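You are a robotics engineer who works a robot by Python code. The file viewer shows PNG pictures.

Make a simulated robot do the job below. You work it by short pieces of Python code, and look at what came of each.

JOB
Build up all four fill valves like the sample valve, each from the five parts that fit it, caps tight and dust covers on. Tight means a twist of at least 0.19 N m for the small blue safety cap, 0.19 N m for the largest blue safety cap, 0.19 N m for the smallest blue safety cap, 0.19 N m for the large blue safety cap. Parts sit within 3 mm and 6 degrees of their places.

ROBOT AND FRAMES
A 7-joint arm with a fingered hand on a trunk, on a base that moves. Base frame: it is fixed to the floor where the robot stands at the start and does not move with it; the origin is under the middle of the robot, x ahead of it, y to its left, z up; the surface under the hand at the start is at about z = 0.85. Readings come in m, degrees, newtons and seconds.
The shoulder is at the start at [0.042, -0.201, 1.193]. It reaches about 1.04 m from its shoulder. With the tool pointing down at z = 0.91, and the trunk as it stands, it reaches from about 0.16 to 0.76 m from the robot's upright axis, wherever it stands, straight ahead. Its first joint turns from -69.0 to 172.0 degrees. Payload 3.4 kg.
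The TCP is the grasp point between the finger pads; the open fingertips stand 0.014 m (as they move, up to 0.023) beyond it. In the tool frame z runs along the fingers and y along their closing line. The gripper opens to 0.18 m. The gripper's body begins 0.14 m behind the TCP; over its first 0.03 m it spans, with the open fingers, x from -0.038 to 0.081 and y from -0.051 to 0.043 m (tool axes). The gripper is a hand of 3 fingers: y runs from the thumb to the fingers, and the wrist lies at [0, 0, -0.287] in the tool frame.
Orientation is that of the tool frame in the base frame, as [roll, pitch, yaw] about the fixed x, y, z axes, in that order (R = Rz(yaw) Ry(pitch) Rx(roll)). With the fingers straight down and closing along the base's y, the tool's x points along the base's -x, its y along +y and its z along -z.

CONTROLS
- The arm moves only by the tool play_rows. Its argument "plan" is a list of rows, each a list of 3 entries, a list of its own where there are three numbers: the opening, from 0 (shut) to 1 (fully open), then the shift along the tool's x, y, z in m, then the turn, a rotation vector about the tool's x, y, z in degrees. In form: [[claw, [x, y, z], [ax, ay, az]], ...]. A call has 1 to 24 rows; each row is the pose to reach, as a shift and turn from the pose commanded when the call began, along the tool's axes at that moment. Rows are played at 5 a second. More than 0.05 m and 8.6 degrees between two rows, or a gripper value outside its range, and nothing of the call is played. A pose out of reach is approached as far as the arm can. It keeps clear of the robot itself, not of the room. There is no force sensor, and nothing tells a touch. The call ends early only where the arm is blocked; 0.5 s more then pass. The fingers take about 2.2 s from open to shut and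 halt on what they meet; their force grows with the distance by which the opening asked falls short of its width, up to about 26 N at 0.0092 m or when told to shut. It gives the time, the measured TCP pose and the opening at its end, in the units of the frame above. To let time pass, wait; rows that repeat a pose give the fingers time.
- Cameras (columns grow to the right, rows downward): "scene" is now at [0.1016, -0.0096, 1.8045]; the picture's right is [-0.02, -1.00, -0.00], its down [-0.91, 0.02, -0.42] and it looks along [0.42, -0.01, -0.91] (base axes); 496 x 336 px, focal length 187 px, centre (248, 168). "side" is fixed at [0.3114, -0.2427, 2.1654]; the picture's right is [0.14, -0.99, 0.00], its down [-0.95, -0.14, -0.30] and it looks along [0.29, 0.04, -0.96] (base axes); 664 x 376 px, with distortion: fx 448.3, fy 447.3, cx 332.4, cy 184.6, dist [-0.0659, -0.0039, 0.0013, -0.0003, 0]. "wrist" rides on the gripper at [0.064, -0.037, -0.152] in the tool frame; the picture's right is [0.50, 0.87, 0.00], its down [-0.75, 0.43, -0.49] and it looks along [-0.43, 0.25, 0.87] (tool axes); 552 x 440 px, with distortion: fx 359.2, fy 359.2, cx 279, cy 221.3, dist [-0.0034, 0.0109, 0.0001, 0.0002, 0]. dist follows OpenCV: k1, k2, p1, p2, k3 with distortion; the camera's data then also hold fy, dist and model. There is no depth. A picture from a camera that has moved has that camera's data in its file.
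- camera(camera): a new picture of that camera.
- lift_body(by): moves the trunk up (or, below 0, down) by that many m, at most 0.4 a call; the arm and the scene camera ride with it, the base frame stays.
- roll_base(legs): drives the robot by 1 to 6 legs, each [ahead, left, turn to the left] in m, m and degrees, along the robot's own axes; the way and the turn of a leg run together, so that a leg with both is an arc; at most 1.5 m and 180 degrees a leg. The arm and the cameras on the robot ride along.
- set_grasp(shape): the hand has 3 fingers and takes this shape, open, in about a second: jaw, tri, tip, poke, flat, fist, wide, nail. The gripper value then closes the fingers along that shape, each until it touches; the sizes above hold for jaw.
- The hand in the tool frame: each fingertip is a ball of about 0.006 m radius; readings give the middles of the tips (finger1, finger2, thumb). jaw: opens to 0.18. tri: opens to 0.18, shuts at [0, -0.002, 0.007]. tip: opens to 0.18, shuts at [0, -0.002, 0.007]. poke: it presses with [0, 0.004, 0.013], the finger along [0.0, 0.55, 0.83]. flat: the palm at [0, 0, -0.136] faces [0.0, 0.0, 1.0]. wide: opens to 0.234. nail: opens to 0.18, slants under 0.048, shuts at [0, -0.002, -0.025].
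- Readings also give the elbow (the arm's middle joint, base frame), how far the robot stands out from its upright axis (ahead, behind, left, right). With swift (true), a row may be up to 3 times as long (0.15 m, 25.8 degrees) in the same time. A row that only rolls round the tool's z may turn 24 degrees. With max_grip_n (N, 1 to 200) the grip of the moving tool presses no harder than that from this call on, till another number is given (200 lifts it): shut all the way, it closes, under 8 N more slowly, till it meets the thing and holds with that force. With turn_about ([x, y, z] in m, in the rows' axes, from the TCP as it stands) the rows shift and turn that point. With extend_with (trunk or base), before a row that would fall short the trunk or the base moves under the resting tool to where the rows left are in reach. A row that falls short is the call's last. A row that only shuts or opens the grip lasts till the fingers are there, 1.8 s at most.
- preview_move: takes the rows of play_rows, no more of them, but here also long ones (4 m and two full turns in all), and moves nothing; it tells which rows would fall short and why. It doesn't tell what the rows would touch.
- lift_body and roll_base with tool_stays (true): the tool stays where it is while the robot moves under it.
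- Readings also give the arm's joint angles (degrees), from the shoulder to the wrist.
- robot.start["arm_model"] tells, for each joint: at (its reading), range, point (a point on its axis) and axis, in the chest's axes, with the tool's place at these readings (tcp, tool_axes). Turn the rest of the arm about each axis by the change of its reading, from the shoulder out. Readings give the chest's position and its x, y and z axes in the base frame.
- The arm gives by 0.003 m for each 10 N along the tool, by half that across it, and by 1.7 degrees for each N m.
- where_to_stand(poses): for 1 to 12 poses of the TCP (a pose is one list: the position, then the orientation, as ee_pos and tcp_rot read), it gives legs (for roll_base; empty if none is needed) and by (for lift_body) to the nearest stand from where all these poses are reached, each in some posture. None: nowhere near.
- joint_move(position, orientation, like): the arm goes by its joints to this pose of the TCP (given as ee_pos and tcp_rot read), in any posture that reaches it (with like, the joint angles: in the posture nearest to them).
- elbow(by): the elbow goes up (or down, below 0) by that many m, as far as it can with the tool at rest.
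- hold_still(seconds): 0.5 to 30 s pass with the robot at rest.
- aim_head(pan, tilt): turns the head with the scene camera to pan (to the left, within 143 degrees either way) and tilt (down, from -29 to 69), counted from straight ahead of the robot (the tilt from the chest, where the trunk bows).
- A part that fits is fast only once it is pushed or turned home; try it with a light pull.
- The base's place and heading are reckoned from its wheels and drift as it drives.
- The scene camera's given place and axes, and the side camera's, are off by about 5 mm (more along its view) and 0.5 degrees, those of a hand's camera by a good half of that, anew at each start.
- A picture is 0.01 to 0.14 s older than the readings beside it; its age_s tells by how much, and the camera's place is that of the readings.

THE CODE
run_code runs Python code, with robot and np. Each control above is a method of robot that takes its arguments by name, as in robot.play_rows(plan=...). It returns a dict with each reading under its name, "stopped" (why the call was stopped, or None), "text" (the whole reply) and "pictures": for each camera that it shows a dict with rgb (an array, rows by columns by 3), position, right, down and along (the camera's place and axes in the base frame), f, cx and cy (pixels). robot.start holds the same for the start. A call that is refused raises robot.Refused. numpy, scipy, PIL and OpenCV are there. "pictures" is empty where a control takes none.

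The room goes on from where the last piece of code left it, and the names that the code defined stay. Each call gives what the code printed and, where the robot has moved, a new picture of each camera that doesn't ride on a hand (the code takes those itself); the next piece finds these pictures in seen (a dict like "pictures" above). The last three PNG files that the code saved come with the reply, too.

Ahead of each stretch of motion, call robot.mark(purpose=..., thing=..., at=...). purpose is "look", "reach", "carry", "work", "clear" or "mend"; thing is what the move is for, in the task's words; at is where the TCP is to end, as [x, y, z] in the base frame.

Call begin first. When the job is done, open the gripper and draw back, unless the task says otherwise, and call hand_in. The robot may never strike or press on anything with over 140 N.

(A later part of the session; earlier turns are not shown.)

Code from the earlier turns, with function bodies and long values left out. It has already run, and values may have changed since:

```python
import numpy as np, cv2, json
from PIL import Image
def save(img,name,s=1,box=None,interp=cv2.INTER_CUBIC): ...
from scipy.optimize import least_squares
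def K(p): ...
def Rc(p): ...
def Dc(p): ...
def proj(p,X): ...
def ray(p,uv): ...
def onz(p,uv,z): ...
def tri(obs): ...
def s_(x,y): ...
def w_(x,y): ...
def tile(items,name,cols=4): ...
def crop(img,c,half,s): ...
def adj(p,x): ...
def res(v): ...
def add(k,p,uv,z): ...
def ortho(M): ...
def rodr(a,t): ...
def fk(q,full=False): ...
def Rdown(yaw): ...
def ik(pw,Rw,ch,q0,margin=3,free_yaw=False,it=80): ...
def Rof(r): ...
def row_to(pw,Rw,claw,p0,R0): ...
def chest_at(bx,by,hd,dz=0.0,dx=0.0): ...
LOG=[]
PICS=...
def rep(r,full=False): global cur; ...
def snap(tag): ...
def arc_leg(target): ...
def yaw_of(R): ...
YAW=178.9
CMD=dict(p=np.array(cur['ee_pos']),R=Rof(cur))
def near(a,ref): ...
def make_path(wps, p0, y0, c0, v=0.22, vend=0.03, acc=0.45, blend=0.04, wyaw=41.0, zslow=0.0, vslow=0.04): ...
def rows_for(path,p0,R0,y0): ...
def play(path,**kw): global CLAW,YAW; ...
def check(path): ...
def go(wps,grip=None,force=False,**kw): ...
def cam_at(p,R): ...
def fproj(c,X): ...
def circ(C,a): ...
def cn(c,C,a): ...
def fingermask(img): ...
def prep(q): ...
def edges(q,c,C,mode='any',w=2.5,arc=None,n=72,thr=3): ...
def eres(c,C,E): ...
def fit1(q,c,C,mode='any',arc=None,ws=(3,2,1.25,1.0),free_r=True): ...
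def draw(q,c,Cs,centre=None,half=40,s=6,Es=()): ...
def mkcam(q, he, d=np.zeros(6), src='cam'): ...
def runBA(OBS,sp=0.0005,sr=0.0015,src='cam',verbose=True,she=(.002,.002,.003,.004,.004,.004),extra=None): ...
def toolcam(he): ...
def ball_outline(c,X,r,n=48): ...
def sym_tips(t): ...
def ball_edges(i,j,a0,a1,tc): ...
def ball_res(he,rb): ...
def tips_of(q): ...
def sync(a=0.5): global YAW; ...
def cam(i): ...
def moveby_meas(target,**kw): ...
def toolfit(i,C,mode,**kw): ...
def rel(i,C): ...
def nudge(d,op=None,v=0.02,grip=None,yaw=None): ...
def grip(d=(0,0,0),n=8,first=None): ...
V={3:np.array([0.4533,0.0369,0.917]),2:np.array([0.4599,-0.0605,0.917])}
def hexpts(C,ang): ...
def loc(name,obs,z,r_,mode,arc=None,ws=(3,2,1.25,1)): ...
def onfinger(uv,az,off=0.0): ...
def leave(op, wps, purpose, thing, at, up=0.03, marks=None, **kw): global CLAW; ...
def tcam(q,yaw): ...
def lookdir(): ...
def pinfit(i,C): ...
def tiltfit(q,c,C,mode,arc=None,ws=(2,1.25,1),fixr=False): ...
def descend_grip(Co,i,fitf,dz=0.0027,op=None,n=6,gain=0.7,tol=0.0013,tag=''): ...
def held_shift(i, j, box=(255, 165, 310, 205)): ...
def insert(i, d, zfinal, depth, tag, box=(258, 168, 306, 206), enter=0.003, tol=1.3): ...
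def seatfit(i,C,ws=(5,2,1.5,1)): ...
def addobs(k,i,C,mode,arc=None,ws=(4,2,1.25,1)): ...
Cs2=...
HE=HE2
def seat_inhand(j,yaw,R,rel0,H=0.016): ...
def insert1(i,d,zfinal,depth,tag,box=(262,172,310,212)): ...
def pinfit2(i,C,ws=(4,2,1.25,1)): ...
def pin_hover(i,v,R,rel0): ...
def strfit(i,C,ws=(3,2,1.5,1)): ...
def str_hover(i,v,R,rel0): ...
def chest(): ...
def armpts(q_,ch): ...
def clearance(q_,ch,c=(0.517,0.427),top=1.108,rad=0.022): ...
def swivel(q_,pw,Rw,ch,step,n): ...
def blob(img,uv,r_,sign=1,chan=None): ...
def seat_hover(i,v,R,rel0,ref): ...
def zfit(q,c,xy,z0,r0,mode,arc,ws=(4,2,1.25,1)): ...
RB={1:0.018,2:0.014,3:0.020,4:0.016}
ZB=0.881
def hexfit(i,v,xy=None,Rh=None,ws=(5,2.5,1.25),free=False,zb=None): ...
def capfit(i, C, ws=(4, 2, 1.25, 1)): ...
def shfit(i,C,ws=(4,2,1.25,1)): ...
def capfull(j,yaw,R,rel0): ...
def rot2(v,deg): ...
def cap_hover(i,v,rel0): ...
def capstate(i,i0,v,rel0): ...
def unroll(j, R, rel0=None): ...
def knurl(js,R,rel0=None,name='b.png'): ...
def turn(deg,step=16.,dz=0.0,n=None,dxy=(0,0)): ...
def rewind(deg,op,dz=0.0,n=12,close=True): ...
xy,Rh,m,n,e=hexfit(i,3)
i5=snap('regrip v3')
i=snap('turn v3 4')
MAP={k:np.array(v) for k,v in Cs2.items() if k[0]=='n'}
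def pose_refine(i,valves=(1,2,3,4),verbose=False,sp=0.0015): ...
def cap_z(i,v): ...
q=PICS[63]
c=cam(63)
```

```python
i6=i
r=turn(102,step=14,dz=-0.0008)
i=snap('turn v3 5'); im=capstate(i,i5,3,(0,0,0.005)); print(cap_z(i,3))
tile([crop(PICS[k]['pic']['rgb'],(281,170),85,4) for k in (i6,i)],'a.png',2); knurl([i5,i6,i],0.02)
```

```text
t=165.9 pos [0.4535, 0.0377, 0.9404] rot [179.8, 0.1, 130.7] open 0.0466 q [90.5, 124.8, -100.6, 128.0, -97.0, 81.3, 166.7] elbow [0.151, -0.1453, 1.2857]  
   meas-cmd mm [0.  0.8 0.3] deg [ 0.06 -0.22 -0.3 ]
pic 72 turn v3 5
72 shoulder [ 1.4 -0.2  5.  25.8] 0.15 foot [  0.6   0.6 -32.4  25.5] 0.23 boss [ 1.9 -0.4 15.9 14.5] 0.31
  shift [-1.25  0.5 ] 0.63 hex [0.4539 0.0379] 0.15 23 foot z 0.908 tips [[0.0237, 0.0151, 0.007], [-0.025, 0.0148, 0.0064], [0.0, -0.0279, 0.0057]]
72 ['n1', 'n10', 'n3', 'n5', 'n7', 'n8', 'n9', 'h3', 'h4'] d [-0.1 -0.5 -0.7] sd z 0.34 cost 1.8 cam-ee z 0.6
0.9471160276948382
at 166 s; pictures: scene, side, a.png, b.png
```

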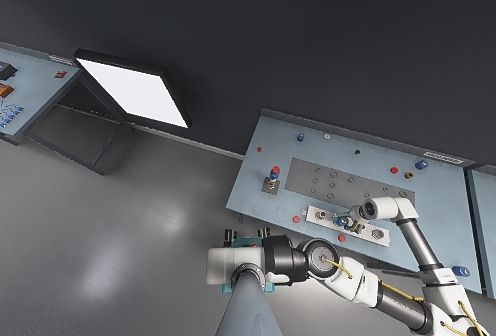

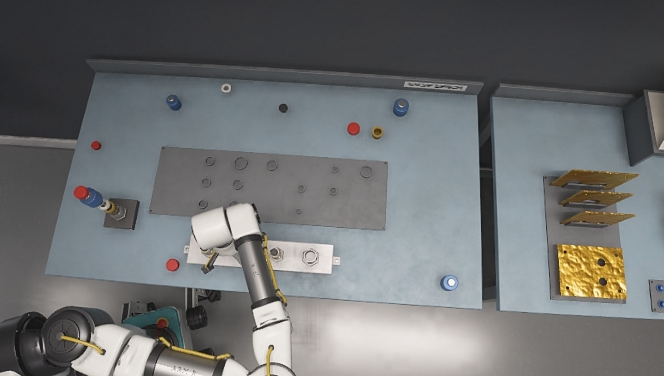

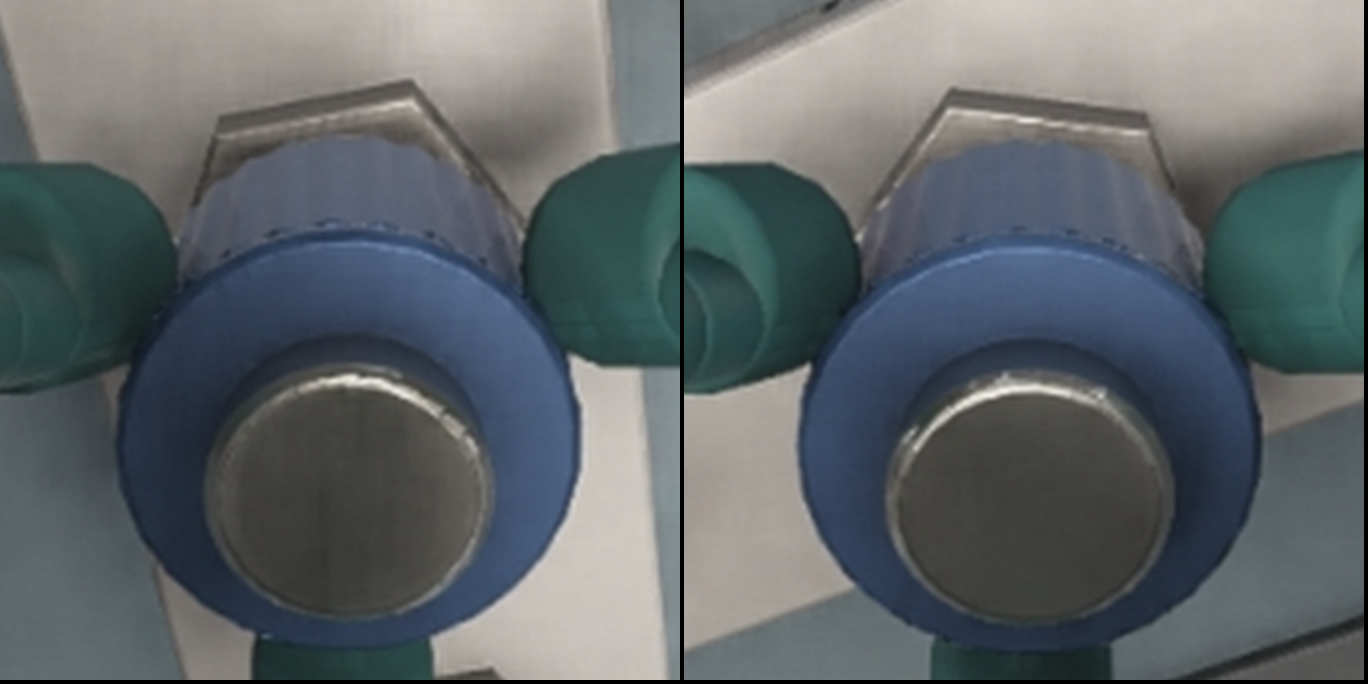

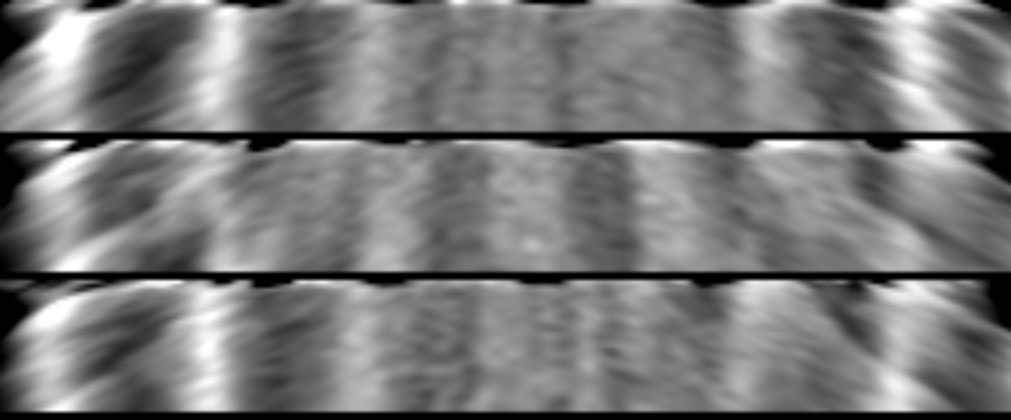

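```python
r=rewind(324,0.064,dz=-0.0005)
i=snap('rewound v3 2'); im=capstate(i,65,3,(0,0,0.005)); print(cap_z(i,3))
r=grip(n=12); i7=snap('regrip v3 2')
r=turn(126,step=16,dz=-0.001)
i=snap('turn v3 6'); im=capstate(i,i7,3,(0,0,0.005)); print(cap_z(i,3))
tile([crop(PICS[k]['pic']['rgb'],(281,170),85,4) for k in (i7,i)],'a.png',2); knurl([i7-1,i7,i],0.02)
```

```text
t=167.1 pos [0.4531, 0.0395, 0.9411] rot [179.9, 0.0, 130.8] open 0.063 q [90.5, 124.8, -100.6, 127.9, -96.9, 81.3, 166.6] elbow [0.151, -0.1453, 1.2857]  
   meas-cmd mm [-0.4  2.6  1. ] deg [ 0.07 -0.08 -0.2 ]
t=171.1 pos [0.4531, 0.039, 0.9407] rot [-179.9, 0.0, 94.8] open 0.0638 q [78.8, 123.7, -95.0, 127.7, -94.4, 74.0, -156.7] elbow [0.1604, -0.1455, 1.3326]  
   meas-cmd mm [-0.4  2.1  1.1] deg [-0.01  0.1  -0.2 ]
pic 73 rewound v3 2
73 shoulder [ 1.5 -1.3  5.  25.8] 0.17 foot [  0.4  -2.  -32.4  25.5] 0.37 boss [ 1.3 -0.9 15.9 13.8] 0.23
  shift [2.75 4.  ] 0.93 hex [0.4538 0.0387] 0.06 21 foot z 0.9083 tips [[0.0334, 0.0187, 0.0073], [-0.0328, 0.0184, 0.0074], [-0.0001, -0.0398, 0.0074]]
73 ['n8', 'n9', 'h2', 'h3'] d [-0.  -1.4 -0.7] sd z 0.53 cost 0.9 cam-ee z -0.7
0.9477579766822729
t=172.3 pos [0.4527, 0.039, 0.9398] rot [-179.9, 0.0, 94.7] open 0.0473 q [78.8, 123.7, -95.1, 127.7, -94.4, 74.0, -156.6] elbow [0.1604, -0.1455, 1.3326]  
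   meas-cmd mm [-0.8  2.1  0.2] deg [-0.01  0.1  -0.3 ]
pic 74 regrip v3 2
t=174.7 pos [0.4544, 0.0378, 0.9397] rot [-180.0, 0.0, -31.0] open 0.0469 q [82.4, 124.0, -96.8, 127.7, -95.0, 76.1, -31.2] elbow [0.1622, -0.1459, 1.319]  
   meas-cmd mm [0.9 0.9 1.1] deg [ 0. -0.  0.]
pic 75 turn v3 6
75 shoulder [-1.7 -0.6  5.  26. ] 0.11 foot [ -0.8  -0.6 -32.4  25.5] 0.21 boss [-1.6 -0.7 15.9 13.6] 0.38
  shift [-0.25  0.  ] 0.58 hex [0.4542 0.037 ] 0.12 7 foot z 0.9073 tips [[0.0248, 0.0141, 0.007], [-0.0244, 0.0148, 0.0076], [0.0002, -0.0283, 0.0071]]
75 [] d [0. 0. 0.] sd z 1.5 cost 0.0 cam-ee z -0.4
0.9470078352845794
at 175 s; pictures: scene, side, a.png, b.png
```

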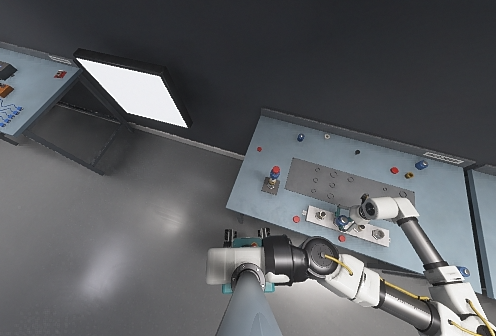

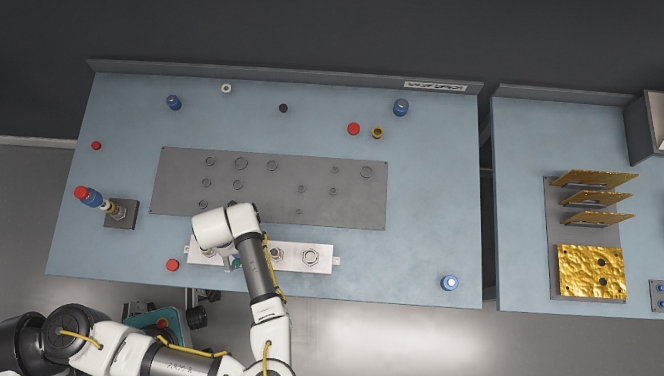

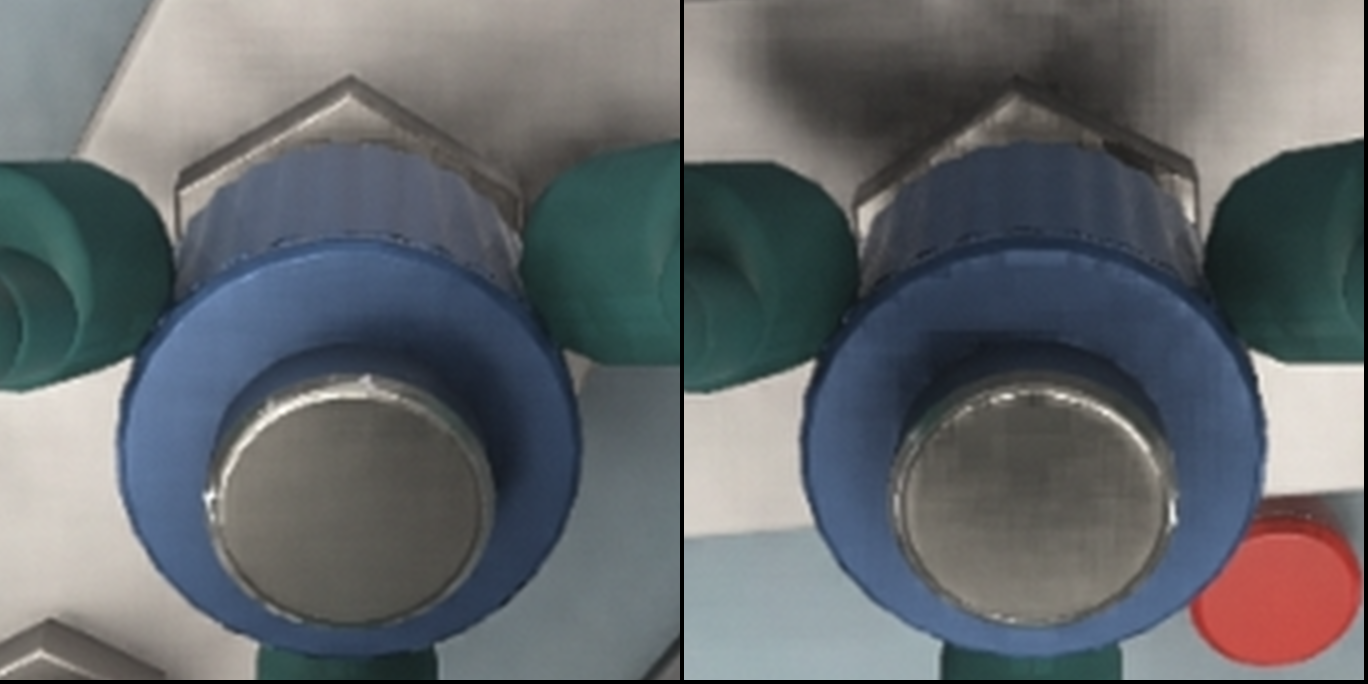

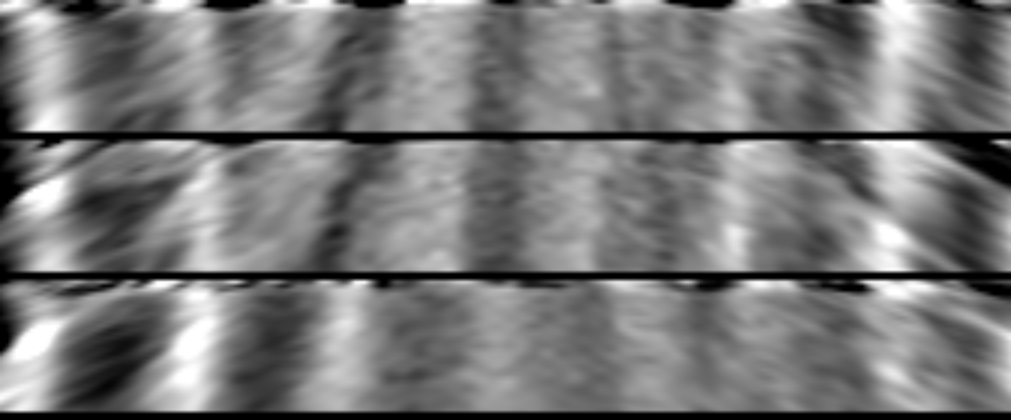

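```python
i8=i
r=turn(102,step=16,dz=-0.0008)
i=snap('turn v3 7'); im=capstate(i,i7,3,(0,0,0.0055)); print(cap_z(i,3))
tile([crop(PICS[k]['pic']['rgb'],(281,170),85,4) for k in (i8,i)],'a.png',2); knurl([i7,i8,i],0.02,0.0055)
```

```text
t=176.8 pos [0.454, 0.0377, 0.9387] rot [-179.9, 0.0, -133.4] open 0.0471 q [86.0, 124.1, -98.7, 127.6, -96.0, 78.4, 71.1] elbow [0.1604, -0.1501, 1.306]  
   meas-cmd mm [0.5 0.8 0.9] deg [-0.07 -0.07 -0.4 ]
pic 76 turn v3 7
76 shoulder [-0.1  1.4  5.5 25.9] 0.15 foot [ -0.1   1.4 -31.9  25.5] 9 boss [-0.7  1.4 16.4 14.2] 0.45
  shift [-1.   -0.25] 0.73 hex [0.4538 0.0378] 0.06 24 foot z 0.9068 tips [[0.0248, 0.0141, 0.007], [-0.0249, 0.0139, 0.0067], [-0.0008, -0.0295, 0.0071]]
76 ['n1', 'n4', 'h3', 'h4'] d [-0.3 -0.2 -0.7] sd z 0.48 cost 0.7 cam-ee z 0.6
0.9465804215889487
at 177 s; pictures: scene, side, a.png, b.png
```

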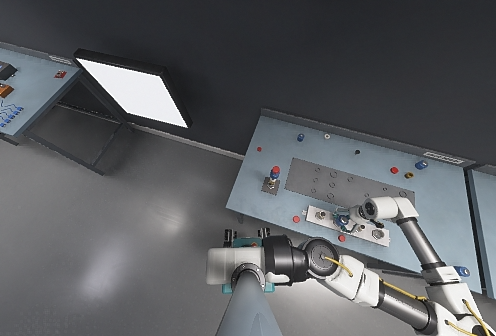

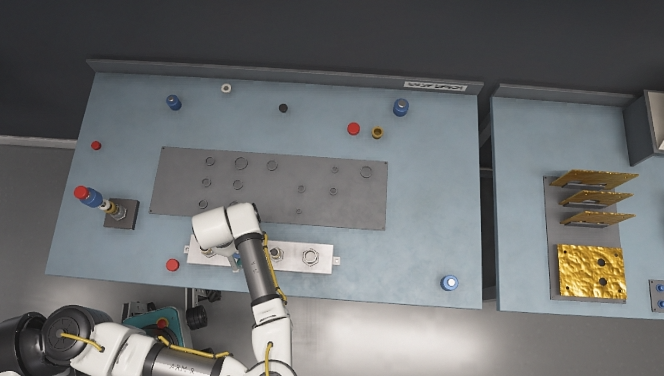

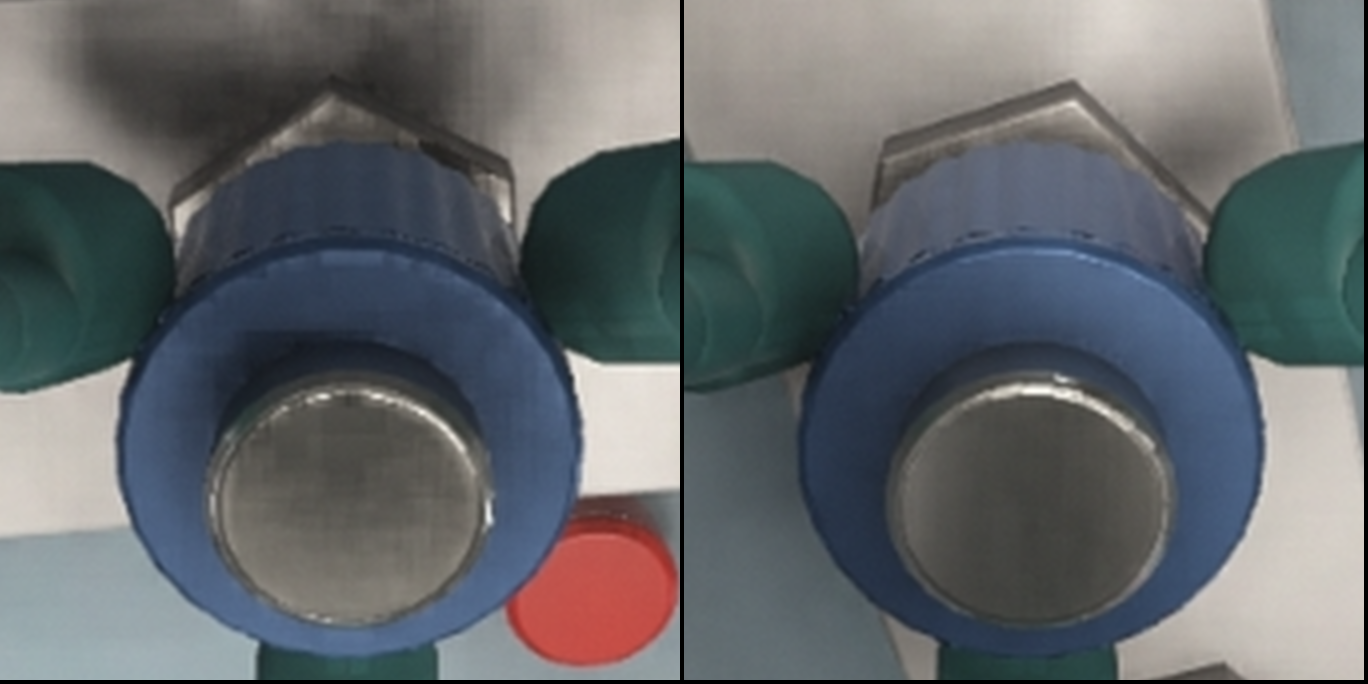

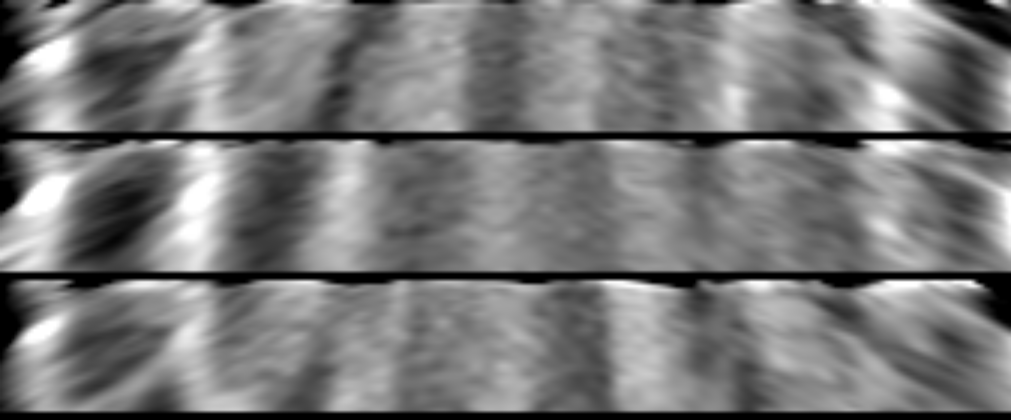

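```python
i9=i
r=turn(96,step=16,dz=-0.0006)
i=snap('turn v3 8'); im=capstate(i,i7,3,(0,0,0.0055)); print(cap_z(i,3))
tile([crop(PICS[k]['pic']['rgb'],(281,170),85,4) for k in (i9,i)],'a.png',2); knurl([i7,i8,i9,i],0.02,0.0055)
```

```text
t=178.7 pos [0.4529, 0.0379, 0.9375] rot [-179.8, 0.0, 130.9] open 0.0473 q [89.5, 124.5, -99.9, 127.8, -96.5, 81.0, 166.6] elbow [0.1589, -0.1481, 1.2901]  
   meas-cmd mm [-0.6  1.   0.3] deg [-0.13  0.15 -0.1 ]
pic 77 turn v3 8
77 shoulder [ 1.7 -0.5  5.5 25.9] 0.14 foot [  0.9  -0.5 -31.9  25.5] 0.18 boss [ 2.2 -0.5 16.4 14.6] 0.34
  shift [-1.5   0.25] 0.85 hex [0.4534 0.0377] 0.17 23 foot z 0.9056 tips [[0.0237, 0.0141, 0.0064], [-0.0266, 0.0142, 0.007], [-0.0008, -0.0295, 0.0071]]
77 ['n1', 'n10', 'n3', 'n5', 'n7', 'n8', 'n9', 'h3', 'h4'] d [ 0.4 -0.4 -0.6] sd z 0.33 cost 3.4 cam-ee z 0.4
0.9453360267470131
at 179 s; pictures: scene, side, a.png, b.png
```

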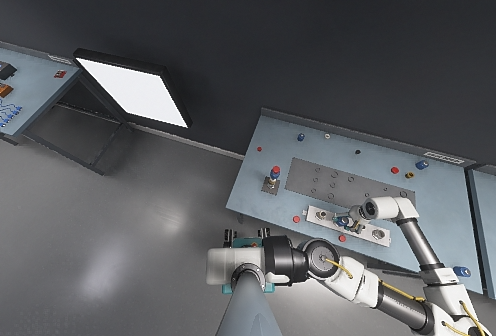

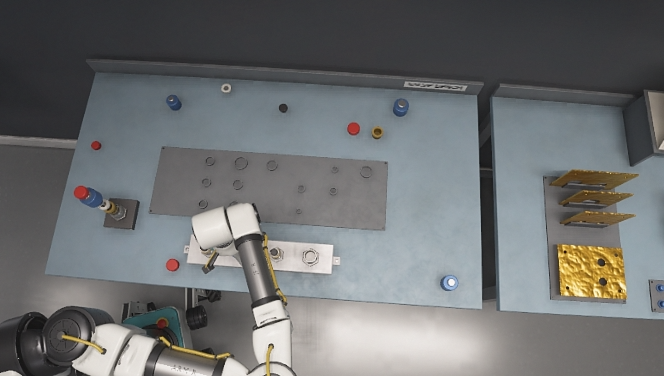

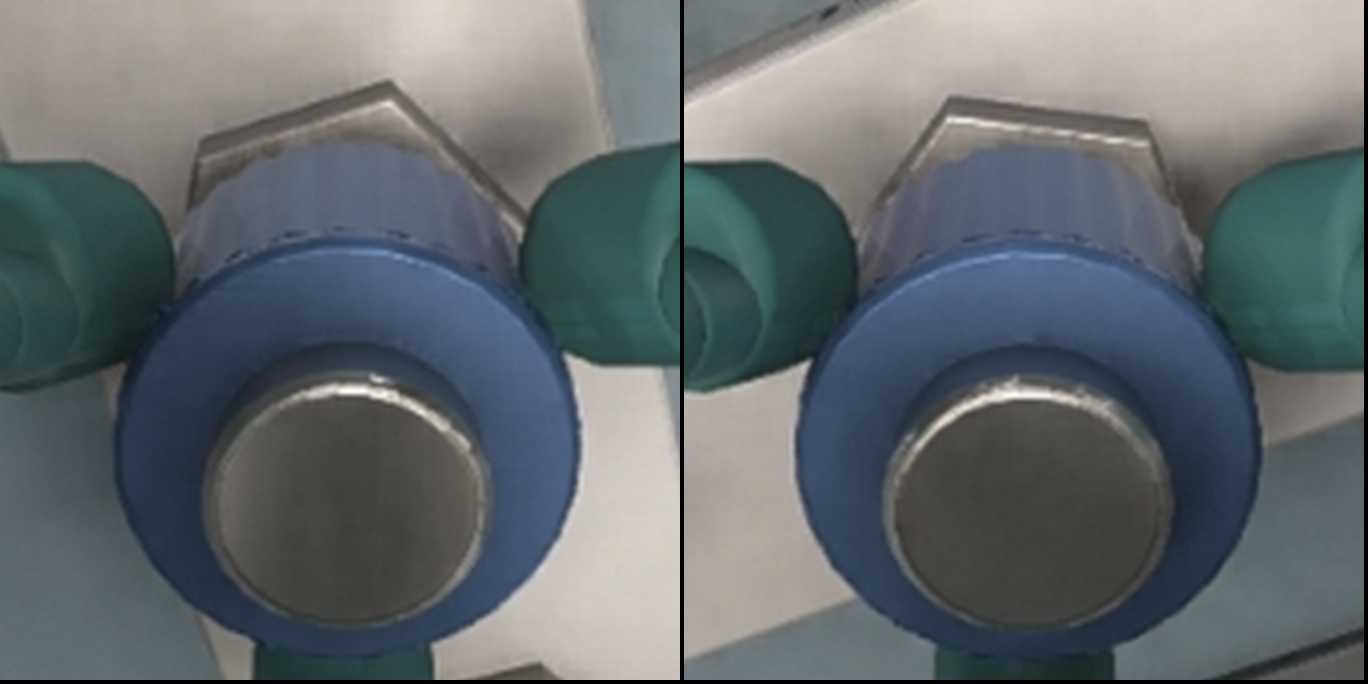

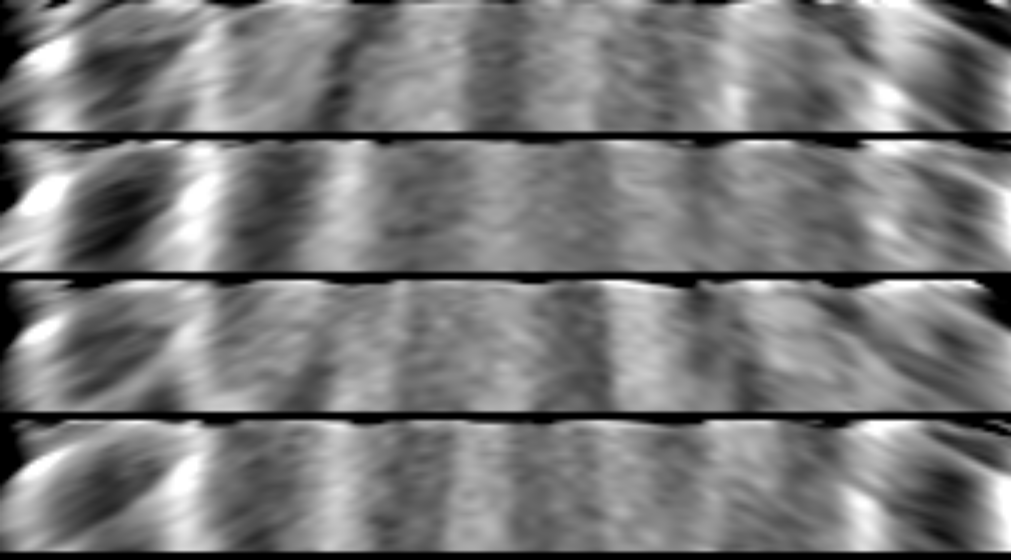

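```python
r=rewind(324,0.064,dz=0.0)
i=snap('rewound v3 3'); print(cap_z(i,3))
r=grip(n=12); i7=snap('regrip v3 3')
r=turn(114,step=16,dz=-0.0007)
i=snap('turn v3 9'); im=capstate(i,i7,3,(0,0,0.006)); print(cap_z(i,3))
tile([crop(PICS[k]['pic']['rgb'],(281,170),85,4) for k in (i7,i)],'a.png',2); knurl([i7-1,i7,i],0.02,0.006)
```

```text
t=179.9 pos [0.4534, 0.0391, 0.9375] rot [-179.9, -0.1, 130.9] open 0.0638 q [89.5, 124.5, -99.9, 127.6, -96.4, 80.9, 166.5] elbow [0.1589, -0.1481, 1.2901]  
   meas-cmd mm [-0.1  2.2  0.3] deg [ 0.01  0.14 -0.1 ]
t=183.9 pos [0.4529, 0.0379, 0.9379] rot [-180.0, 0.0, 95.0] open 0.0642 q [78.8, 123.5, -95.6, 127.5, -94.7, 73.6, -156.7] elbow [0.1656, -0.1453, 1.3309]  
   meas-cmd mm [-0.6  1.   0.7] deg [-0.  0.  0.]
pic 78 rewound v3 3
78 ['n8', 'n9', 'h2', 'h3'] d [ 0.2 -1.  -0.7] sd z 0.52 cost 1.1 cam-ee z 0.1
0.9455441087897148
t=185.2 pos [0.4532, 0.0378, 0.9378] rot [180.0, 0.0, 94.8] open 0.0475 q [78.8, 123.5, -95.6, 127.5, -94.7, 73.6, -156.6] elbow [0.1693, -0.1458, 1.3294]  
   meas-cmd mm [-0.3  0.9  0.6] deg [ 0.  -0.  -0.2]
pic 79 regrip v3 3
t=187.6 pos [0.4532, 0.0378, 0.9368] rot [-180.0, 0.1, -18.9] open 0.0477 q [82.2, 123.7, -97.3, 127.5, -95.3, 75.5, -43.1] elbow [0.1633, -0.1426, 1.32]  
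   meas-cmd mm [-0.3  0.9  0.3] deg [0.03 0.09 0.1 ]
pic 80 turn v3 9
80 shoulder [-1.1 -0.9  6.  25.8] 0.12 foot [ -0.3  -0.8 -31.4  25.5] 0.34 boss [-0.9 -1.  16.9 13.5] 0.29
  shift [0.25 1.  ] 0.59 hex [0.4535 0.0374] 0.07 8 foot z 0.9054 tips [[0.0251, 0.0147, 0.0063], [-0.0252, 0.0144, 0.0065], [-0.0003, -0.0278, 0.006]]
80 ['h4'] d [0. 0. 0.] sd z 1.32 cost 0.0 cam-ee z -0.5
0.945608991403991
at 188 s; pictures: scene, side, a.png, b.png
```

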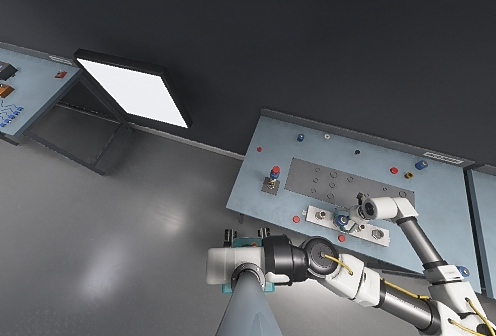

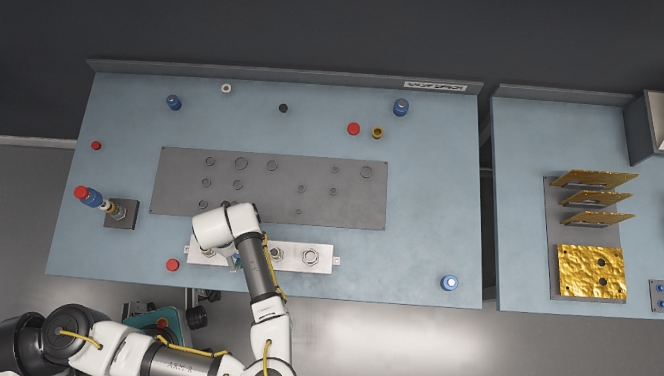

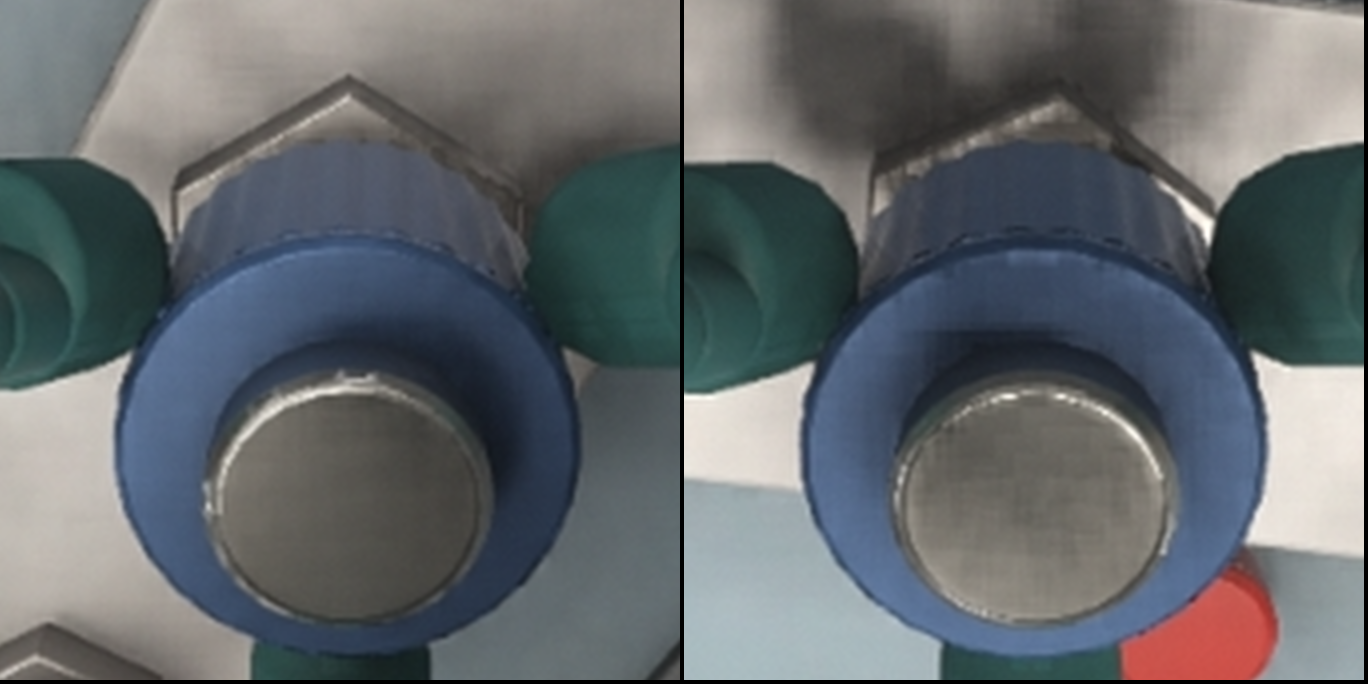

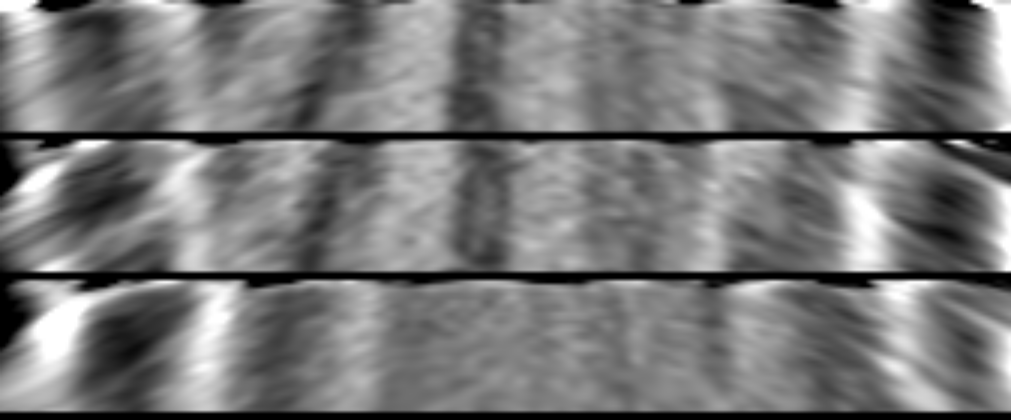

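```python
r=turn(102,dz=-0.0005); print(r['fingertips'])
i=snap('capB 1066')
try:
    print(cap_z(i,3))
except Exception as e: print(e)
knurl([79,80,i],RB[3])
tile([crop(PICS[k]['pic']['rgb'],(281,190),110,3) for k in (80,i)],'a.png',2)
```

```text
t=189.8 pos [0.4537, 0.038, 0.9363] rot [179.9, 0.2, -120.7] open 0.0477 q [84.9, 124.2, -97.9, 127.7, -95.4, 77.7, 58.4] elbow [0.1621, -0.1432, 1.3038]  
   meas-cmd mm [0.2 1.1 0.3] deg [ 0.22 -0.02  0.3 ]
[[0.0261, 0.013, 0.0073], [-0.0244, 0.0149, 0.0069], [0.0001, -0.0285, 0.006]]
pic 81 capB 1066
81 ['n1', 'h3'] d [0.4 0.  0.4] sd z 0.64 cost 0.2 cam-ee z 0.6
0.9448937064474178
at 190 s; pictures: scene, side, b.png, a.png
```

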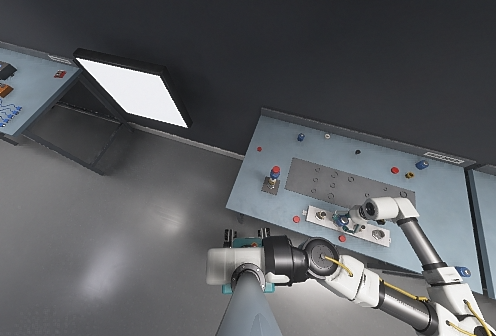

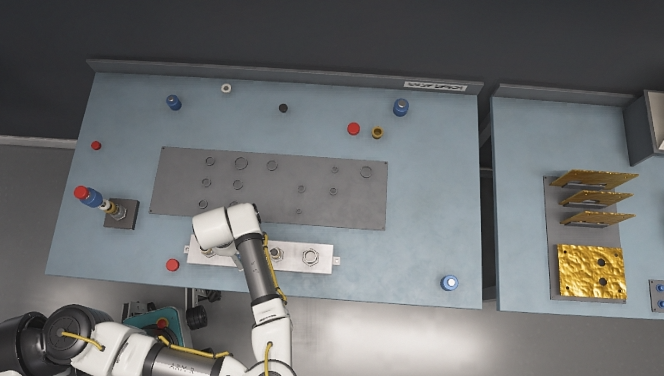

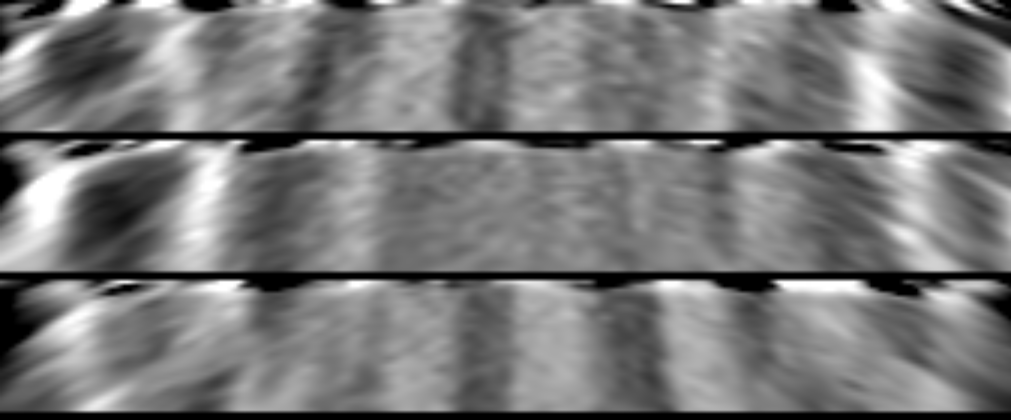

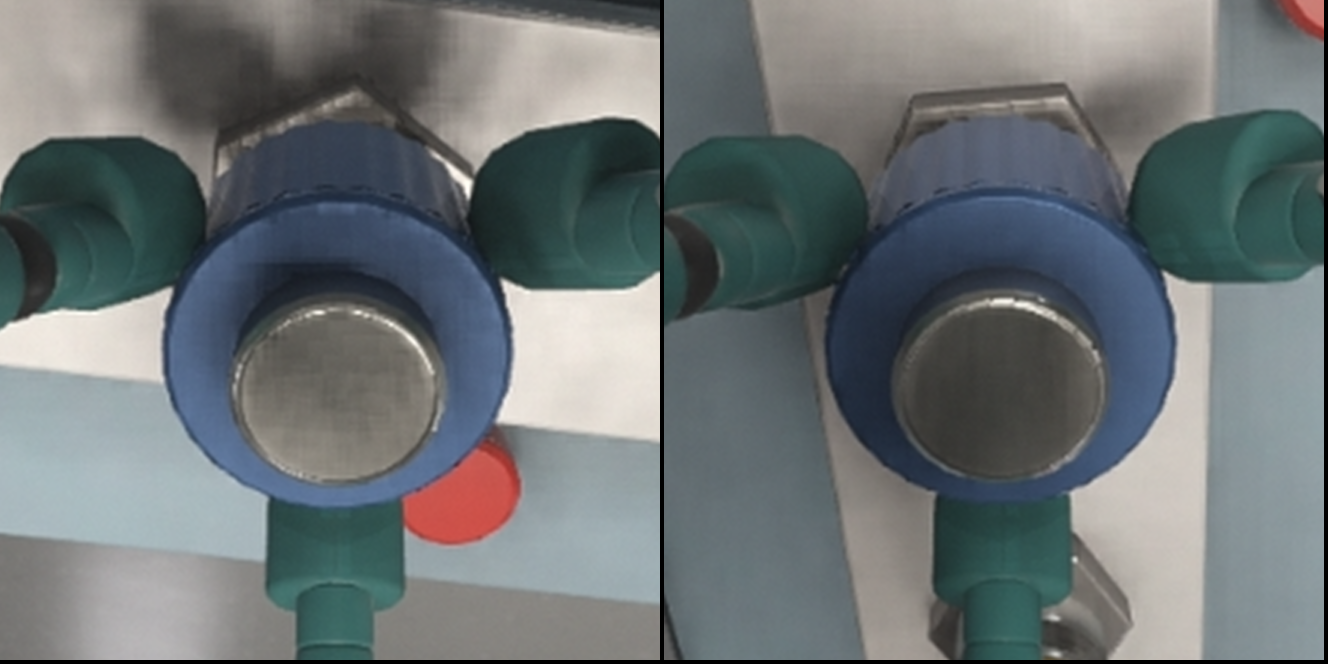

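```python
for L in LOG[-24:]:
    t=np.array(L['fingertips']); print(L['clock'],L['tcp_rot'],L['opening'],np.round(np.degrees(np.arctan2(t[:,1],t[:,0])),1),np.round(np.hypot(t[:,0],t[:,1])*1e3,1),np.round(t[:,2]*1e3,1))
print([ (k,p['tag']) for k,p in enumerate(PICS)][-16:])
ims=[crop(PICS[k]['pic']['rgb'],(281,160),60,5) for k in (78,79,80,81)]
tile(ims,'a.png',2)
```

```text
139.3 [-179.8, 0.1, -15.1] 0.0627 [ 30.3 149.2 -89.8] [36.7 38.1 36.9] [7.1 7.  7.3]
141.4 [-179.8, 0.0, -15.1] 0.047 [ 30.6 148.  -88.4] [28.1 28.3 29.1] [7.8 7.  6. ]
146.1 [-179.8, -0.4, 94.8] 0.0466 [ 30.6 149.7 -88.4] [28.1 27.6 29.1] [7.8 6.5 6. ]
148.0 [-179.8, -0.3, 94.8] 0.0466 [ 30.6 149.7 -88.4] [28.1 27.6 29.1] [7.8 6.5 6. ]
149.0 [-179.9, -0.3, 94.8] 0.0473 [ 28.4 149.7 -88.4] [28.  27.6 29.1] [7.  6.5 6. ]
151.3 [-180.0, -0.2, -24.7] 0.0477 [ 30.3 147.  -88.4] [28.7 28.5 29.1] [7.1 6.4 6. ]
153.4 [179.9, -0.2, -134.8] 0.0474 [ 27.4 148.3 -88.4] [28.5 28.2 29.1] [7.1 6.1 6. ]
155.7 [179.8, 0.0, 133.3] 0.0472 [ 28.6 148.3 -88.4] [27.3 28.2 29.1] [6.9 6.1 6. ]
156.9 [179.9, -0.1, 133.2] 0.064 [ 30.9 149.7 -90. ] [38.3 38.9 38.4] [7.2 7.8 7.1]
159.7 [-179.9, 0.2, -24.9] 0.0635 [ 30.9 149.8 -90. ] [38.3 38.5 38.4] [7.2 6.8 7.1]
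161.1 [-179.9, 0.2, -24.9] 0.0463 [ 31.2 148.4 -90. ] [29.6 28.1 27.9] [7.5 6.6 5.7]
163.5 [-179.9, -0.1, -126.9] 0.0468 [ 28.9 149.4 -90. ] [29.  29.1 27.9] [7.  6.4 5.7]
165.9 [179.8, 0.1, 130.7] 0.0466 [ 32.5 149.4 -90. ] [28.1 29.1 27.9] [7.  6.4 5.7]
167.1 [179.9, 0.0, 130.8] 0.063 [ 29.2 150.7 -90. ] [38.3 37.6 38.2] [7.3 7.4 6.7]
171.1 [-179.9, 0.0, 94.8] 0.0638 [ 29.2 150.7 -90.1] [38.3 37.6 39.8] [7.3 7.4 7.4]
172.3 [-179.9, 0.0, 94.7] 0.0473 [ 29.6 148.8 -89.6] [28.5 28.5 28.3] [7.  7.6 7.1]
174.7 [-180.0, 0.0, -31.0] 0.0469 [ 29.6 148.8 -89.6] [28.5 28.5 28.3] [7.  7.6 7.1]
176.8 [-179.9, 0.0, -133.4] 0.0471 [ 29.6 150.8 -91.6] [28.5 28.5 29.5] [7.  6.7 7.1]
178.7 [-179.8, 0.0, 130.9] 0.0473 [ 30.7 151.9 -91.6] [27.6 30.2 29.5] [6.4 7.  7.1]
179.9 [-179.9, -0.1, 130.9] 0.0638 [ 31.1 151.5 -88.7] [36.8 37.3 38.4] [7.1 6.7 6.9]
183.9 [-180.0, 0.0, 95.0] 0.0642 [ 30.1 150.7 -88.7] [37.7 37.8 38.4] [7.  6.7 6.9]
185.2 [180.0, 0.0, 94.8] 0.0475 [ 31.4 149.3 -90.2] [29.4 28.2 29.5] [7.  6.8 7.3]
187.6 [-180.0, 0.1, -18.9] 0.0477 [ 30.4 150.3 -90.6] [29.1 29.  27.8] [6.3 6.5 6. ]
189.8 [179.9, 0.2, -120.7] 0.0477 [ 26.5 148.6 -89.8] [29.2 28.6 28.5] [7.3 6.9 6. ]
[(66, 'turn v3 1'), (67, 'turn v3 2'), (68, 'turn v3 3'), (69, 'rewound v3'), (70, 'regrip v3'), (71, 'turn v3 4'), (72, 'turn v3 5'), (73, 'rewound v3 2'), (74, 'regrip v3 2'), (75, 'turn v3 6'), (76, 'turn v3 7'), (77, 'turn v3 8'), (78, 'rewound v3 3'), (79, 'regrip v3 3'), (80, 'turn v3 9'), (81, 'capB 1066')]
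at 190 s; pictures: a.png
```

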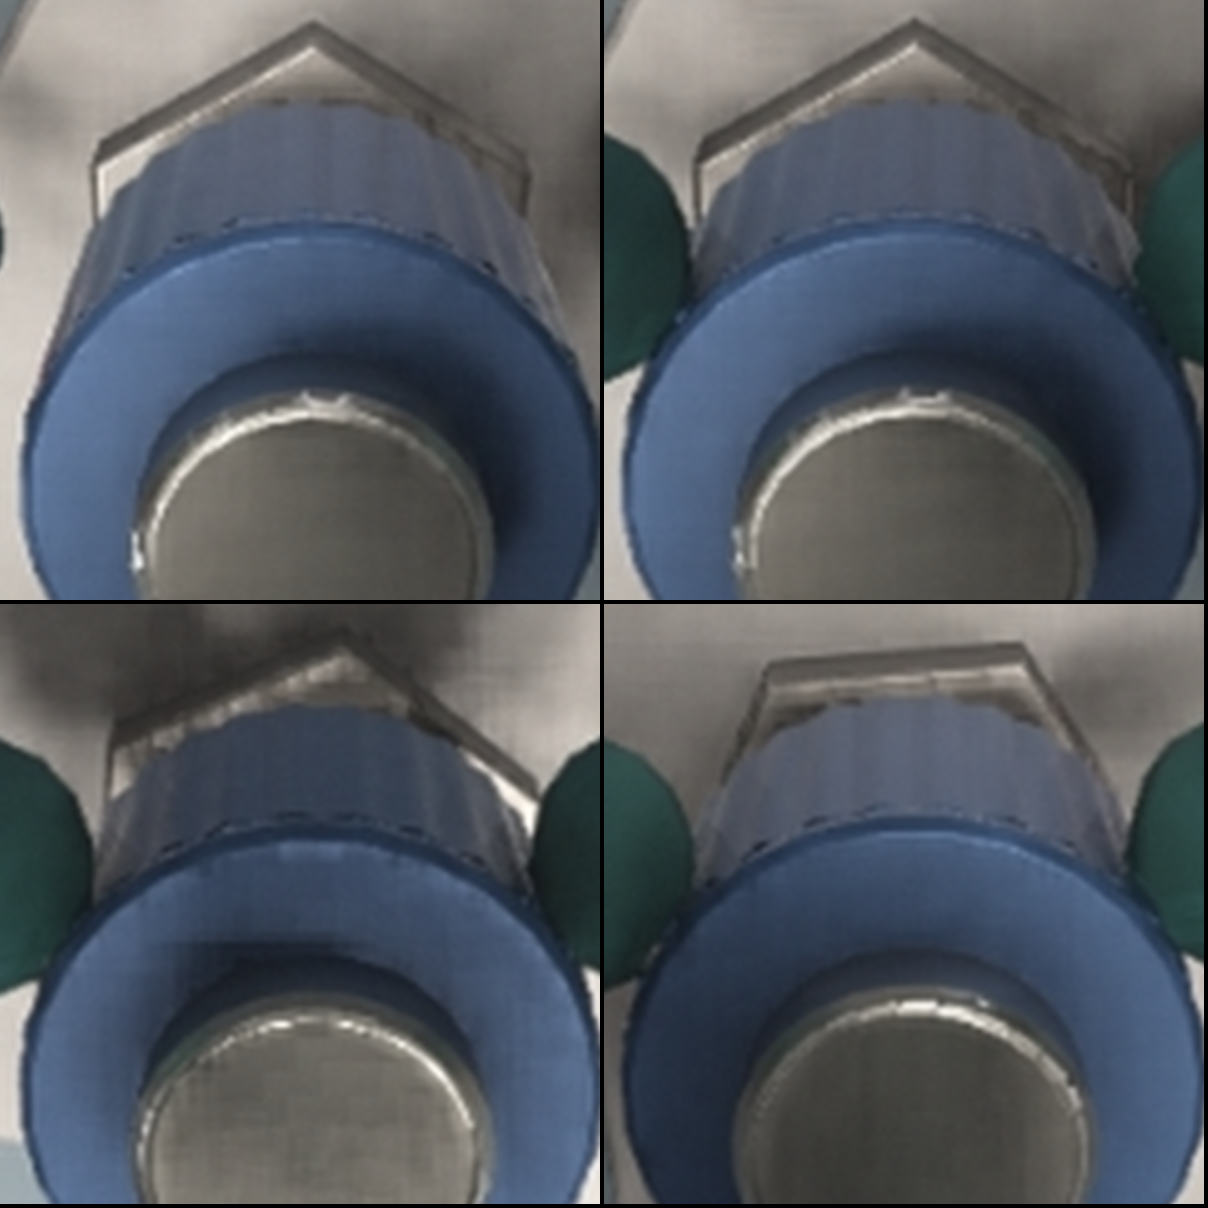

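```python
r=turn(102,dz=-0.0005); print(r['fingertips'])
i=snap('capB 1168')
try:
    print(cap_z(i,3))
except Exception as e: print(e)
knurl([79,80,81,i],RB[3])
tile([crop(PICS[k]['pic']['rgb'],(281,190),110,3) for k in (81,i)],'a.png',2)
```

```text
t=192.0 pos [0.4498, 0.0463, 0.9358] rot [-179.8, -0.8, 137.6] open 0.0426 q [89.3, 124.1, -100.6, 127.5, -96.1, 80.5, 159.8] elbow [0.1603, -0.1466, 1.288]  
   meas-cmd mm [-3.7  9.4  0.3] deg [0.4  0.72 0.6 ]
[[0.0186, 0.0121, 0.0054], [-0.005, 0.0249, 0.0036], [0.0005, -0.0305, 0.0068]]
pic 82 capB 1168
82 ['n1', 'n10', 'n3', 'n5', 'n8', 'n9', 'h3', 'h4'] d [ 1.  -2.4 -0.8] sd z 0.34 cost 5.1 cam-ee z 0.3
0.944355343723456
at 192 s; pictures: scene, side, b.png, a.png
```

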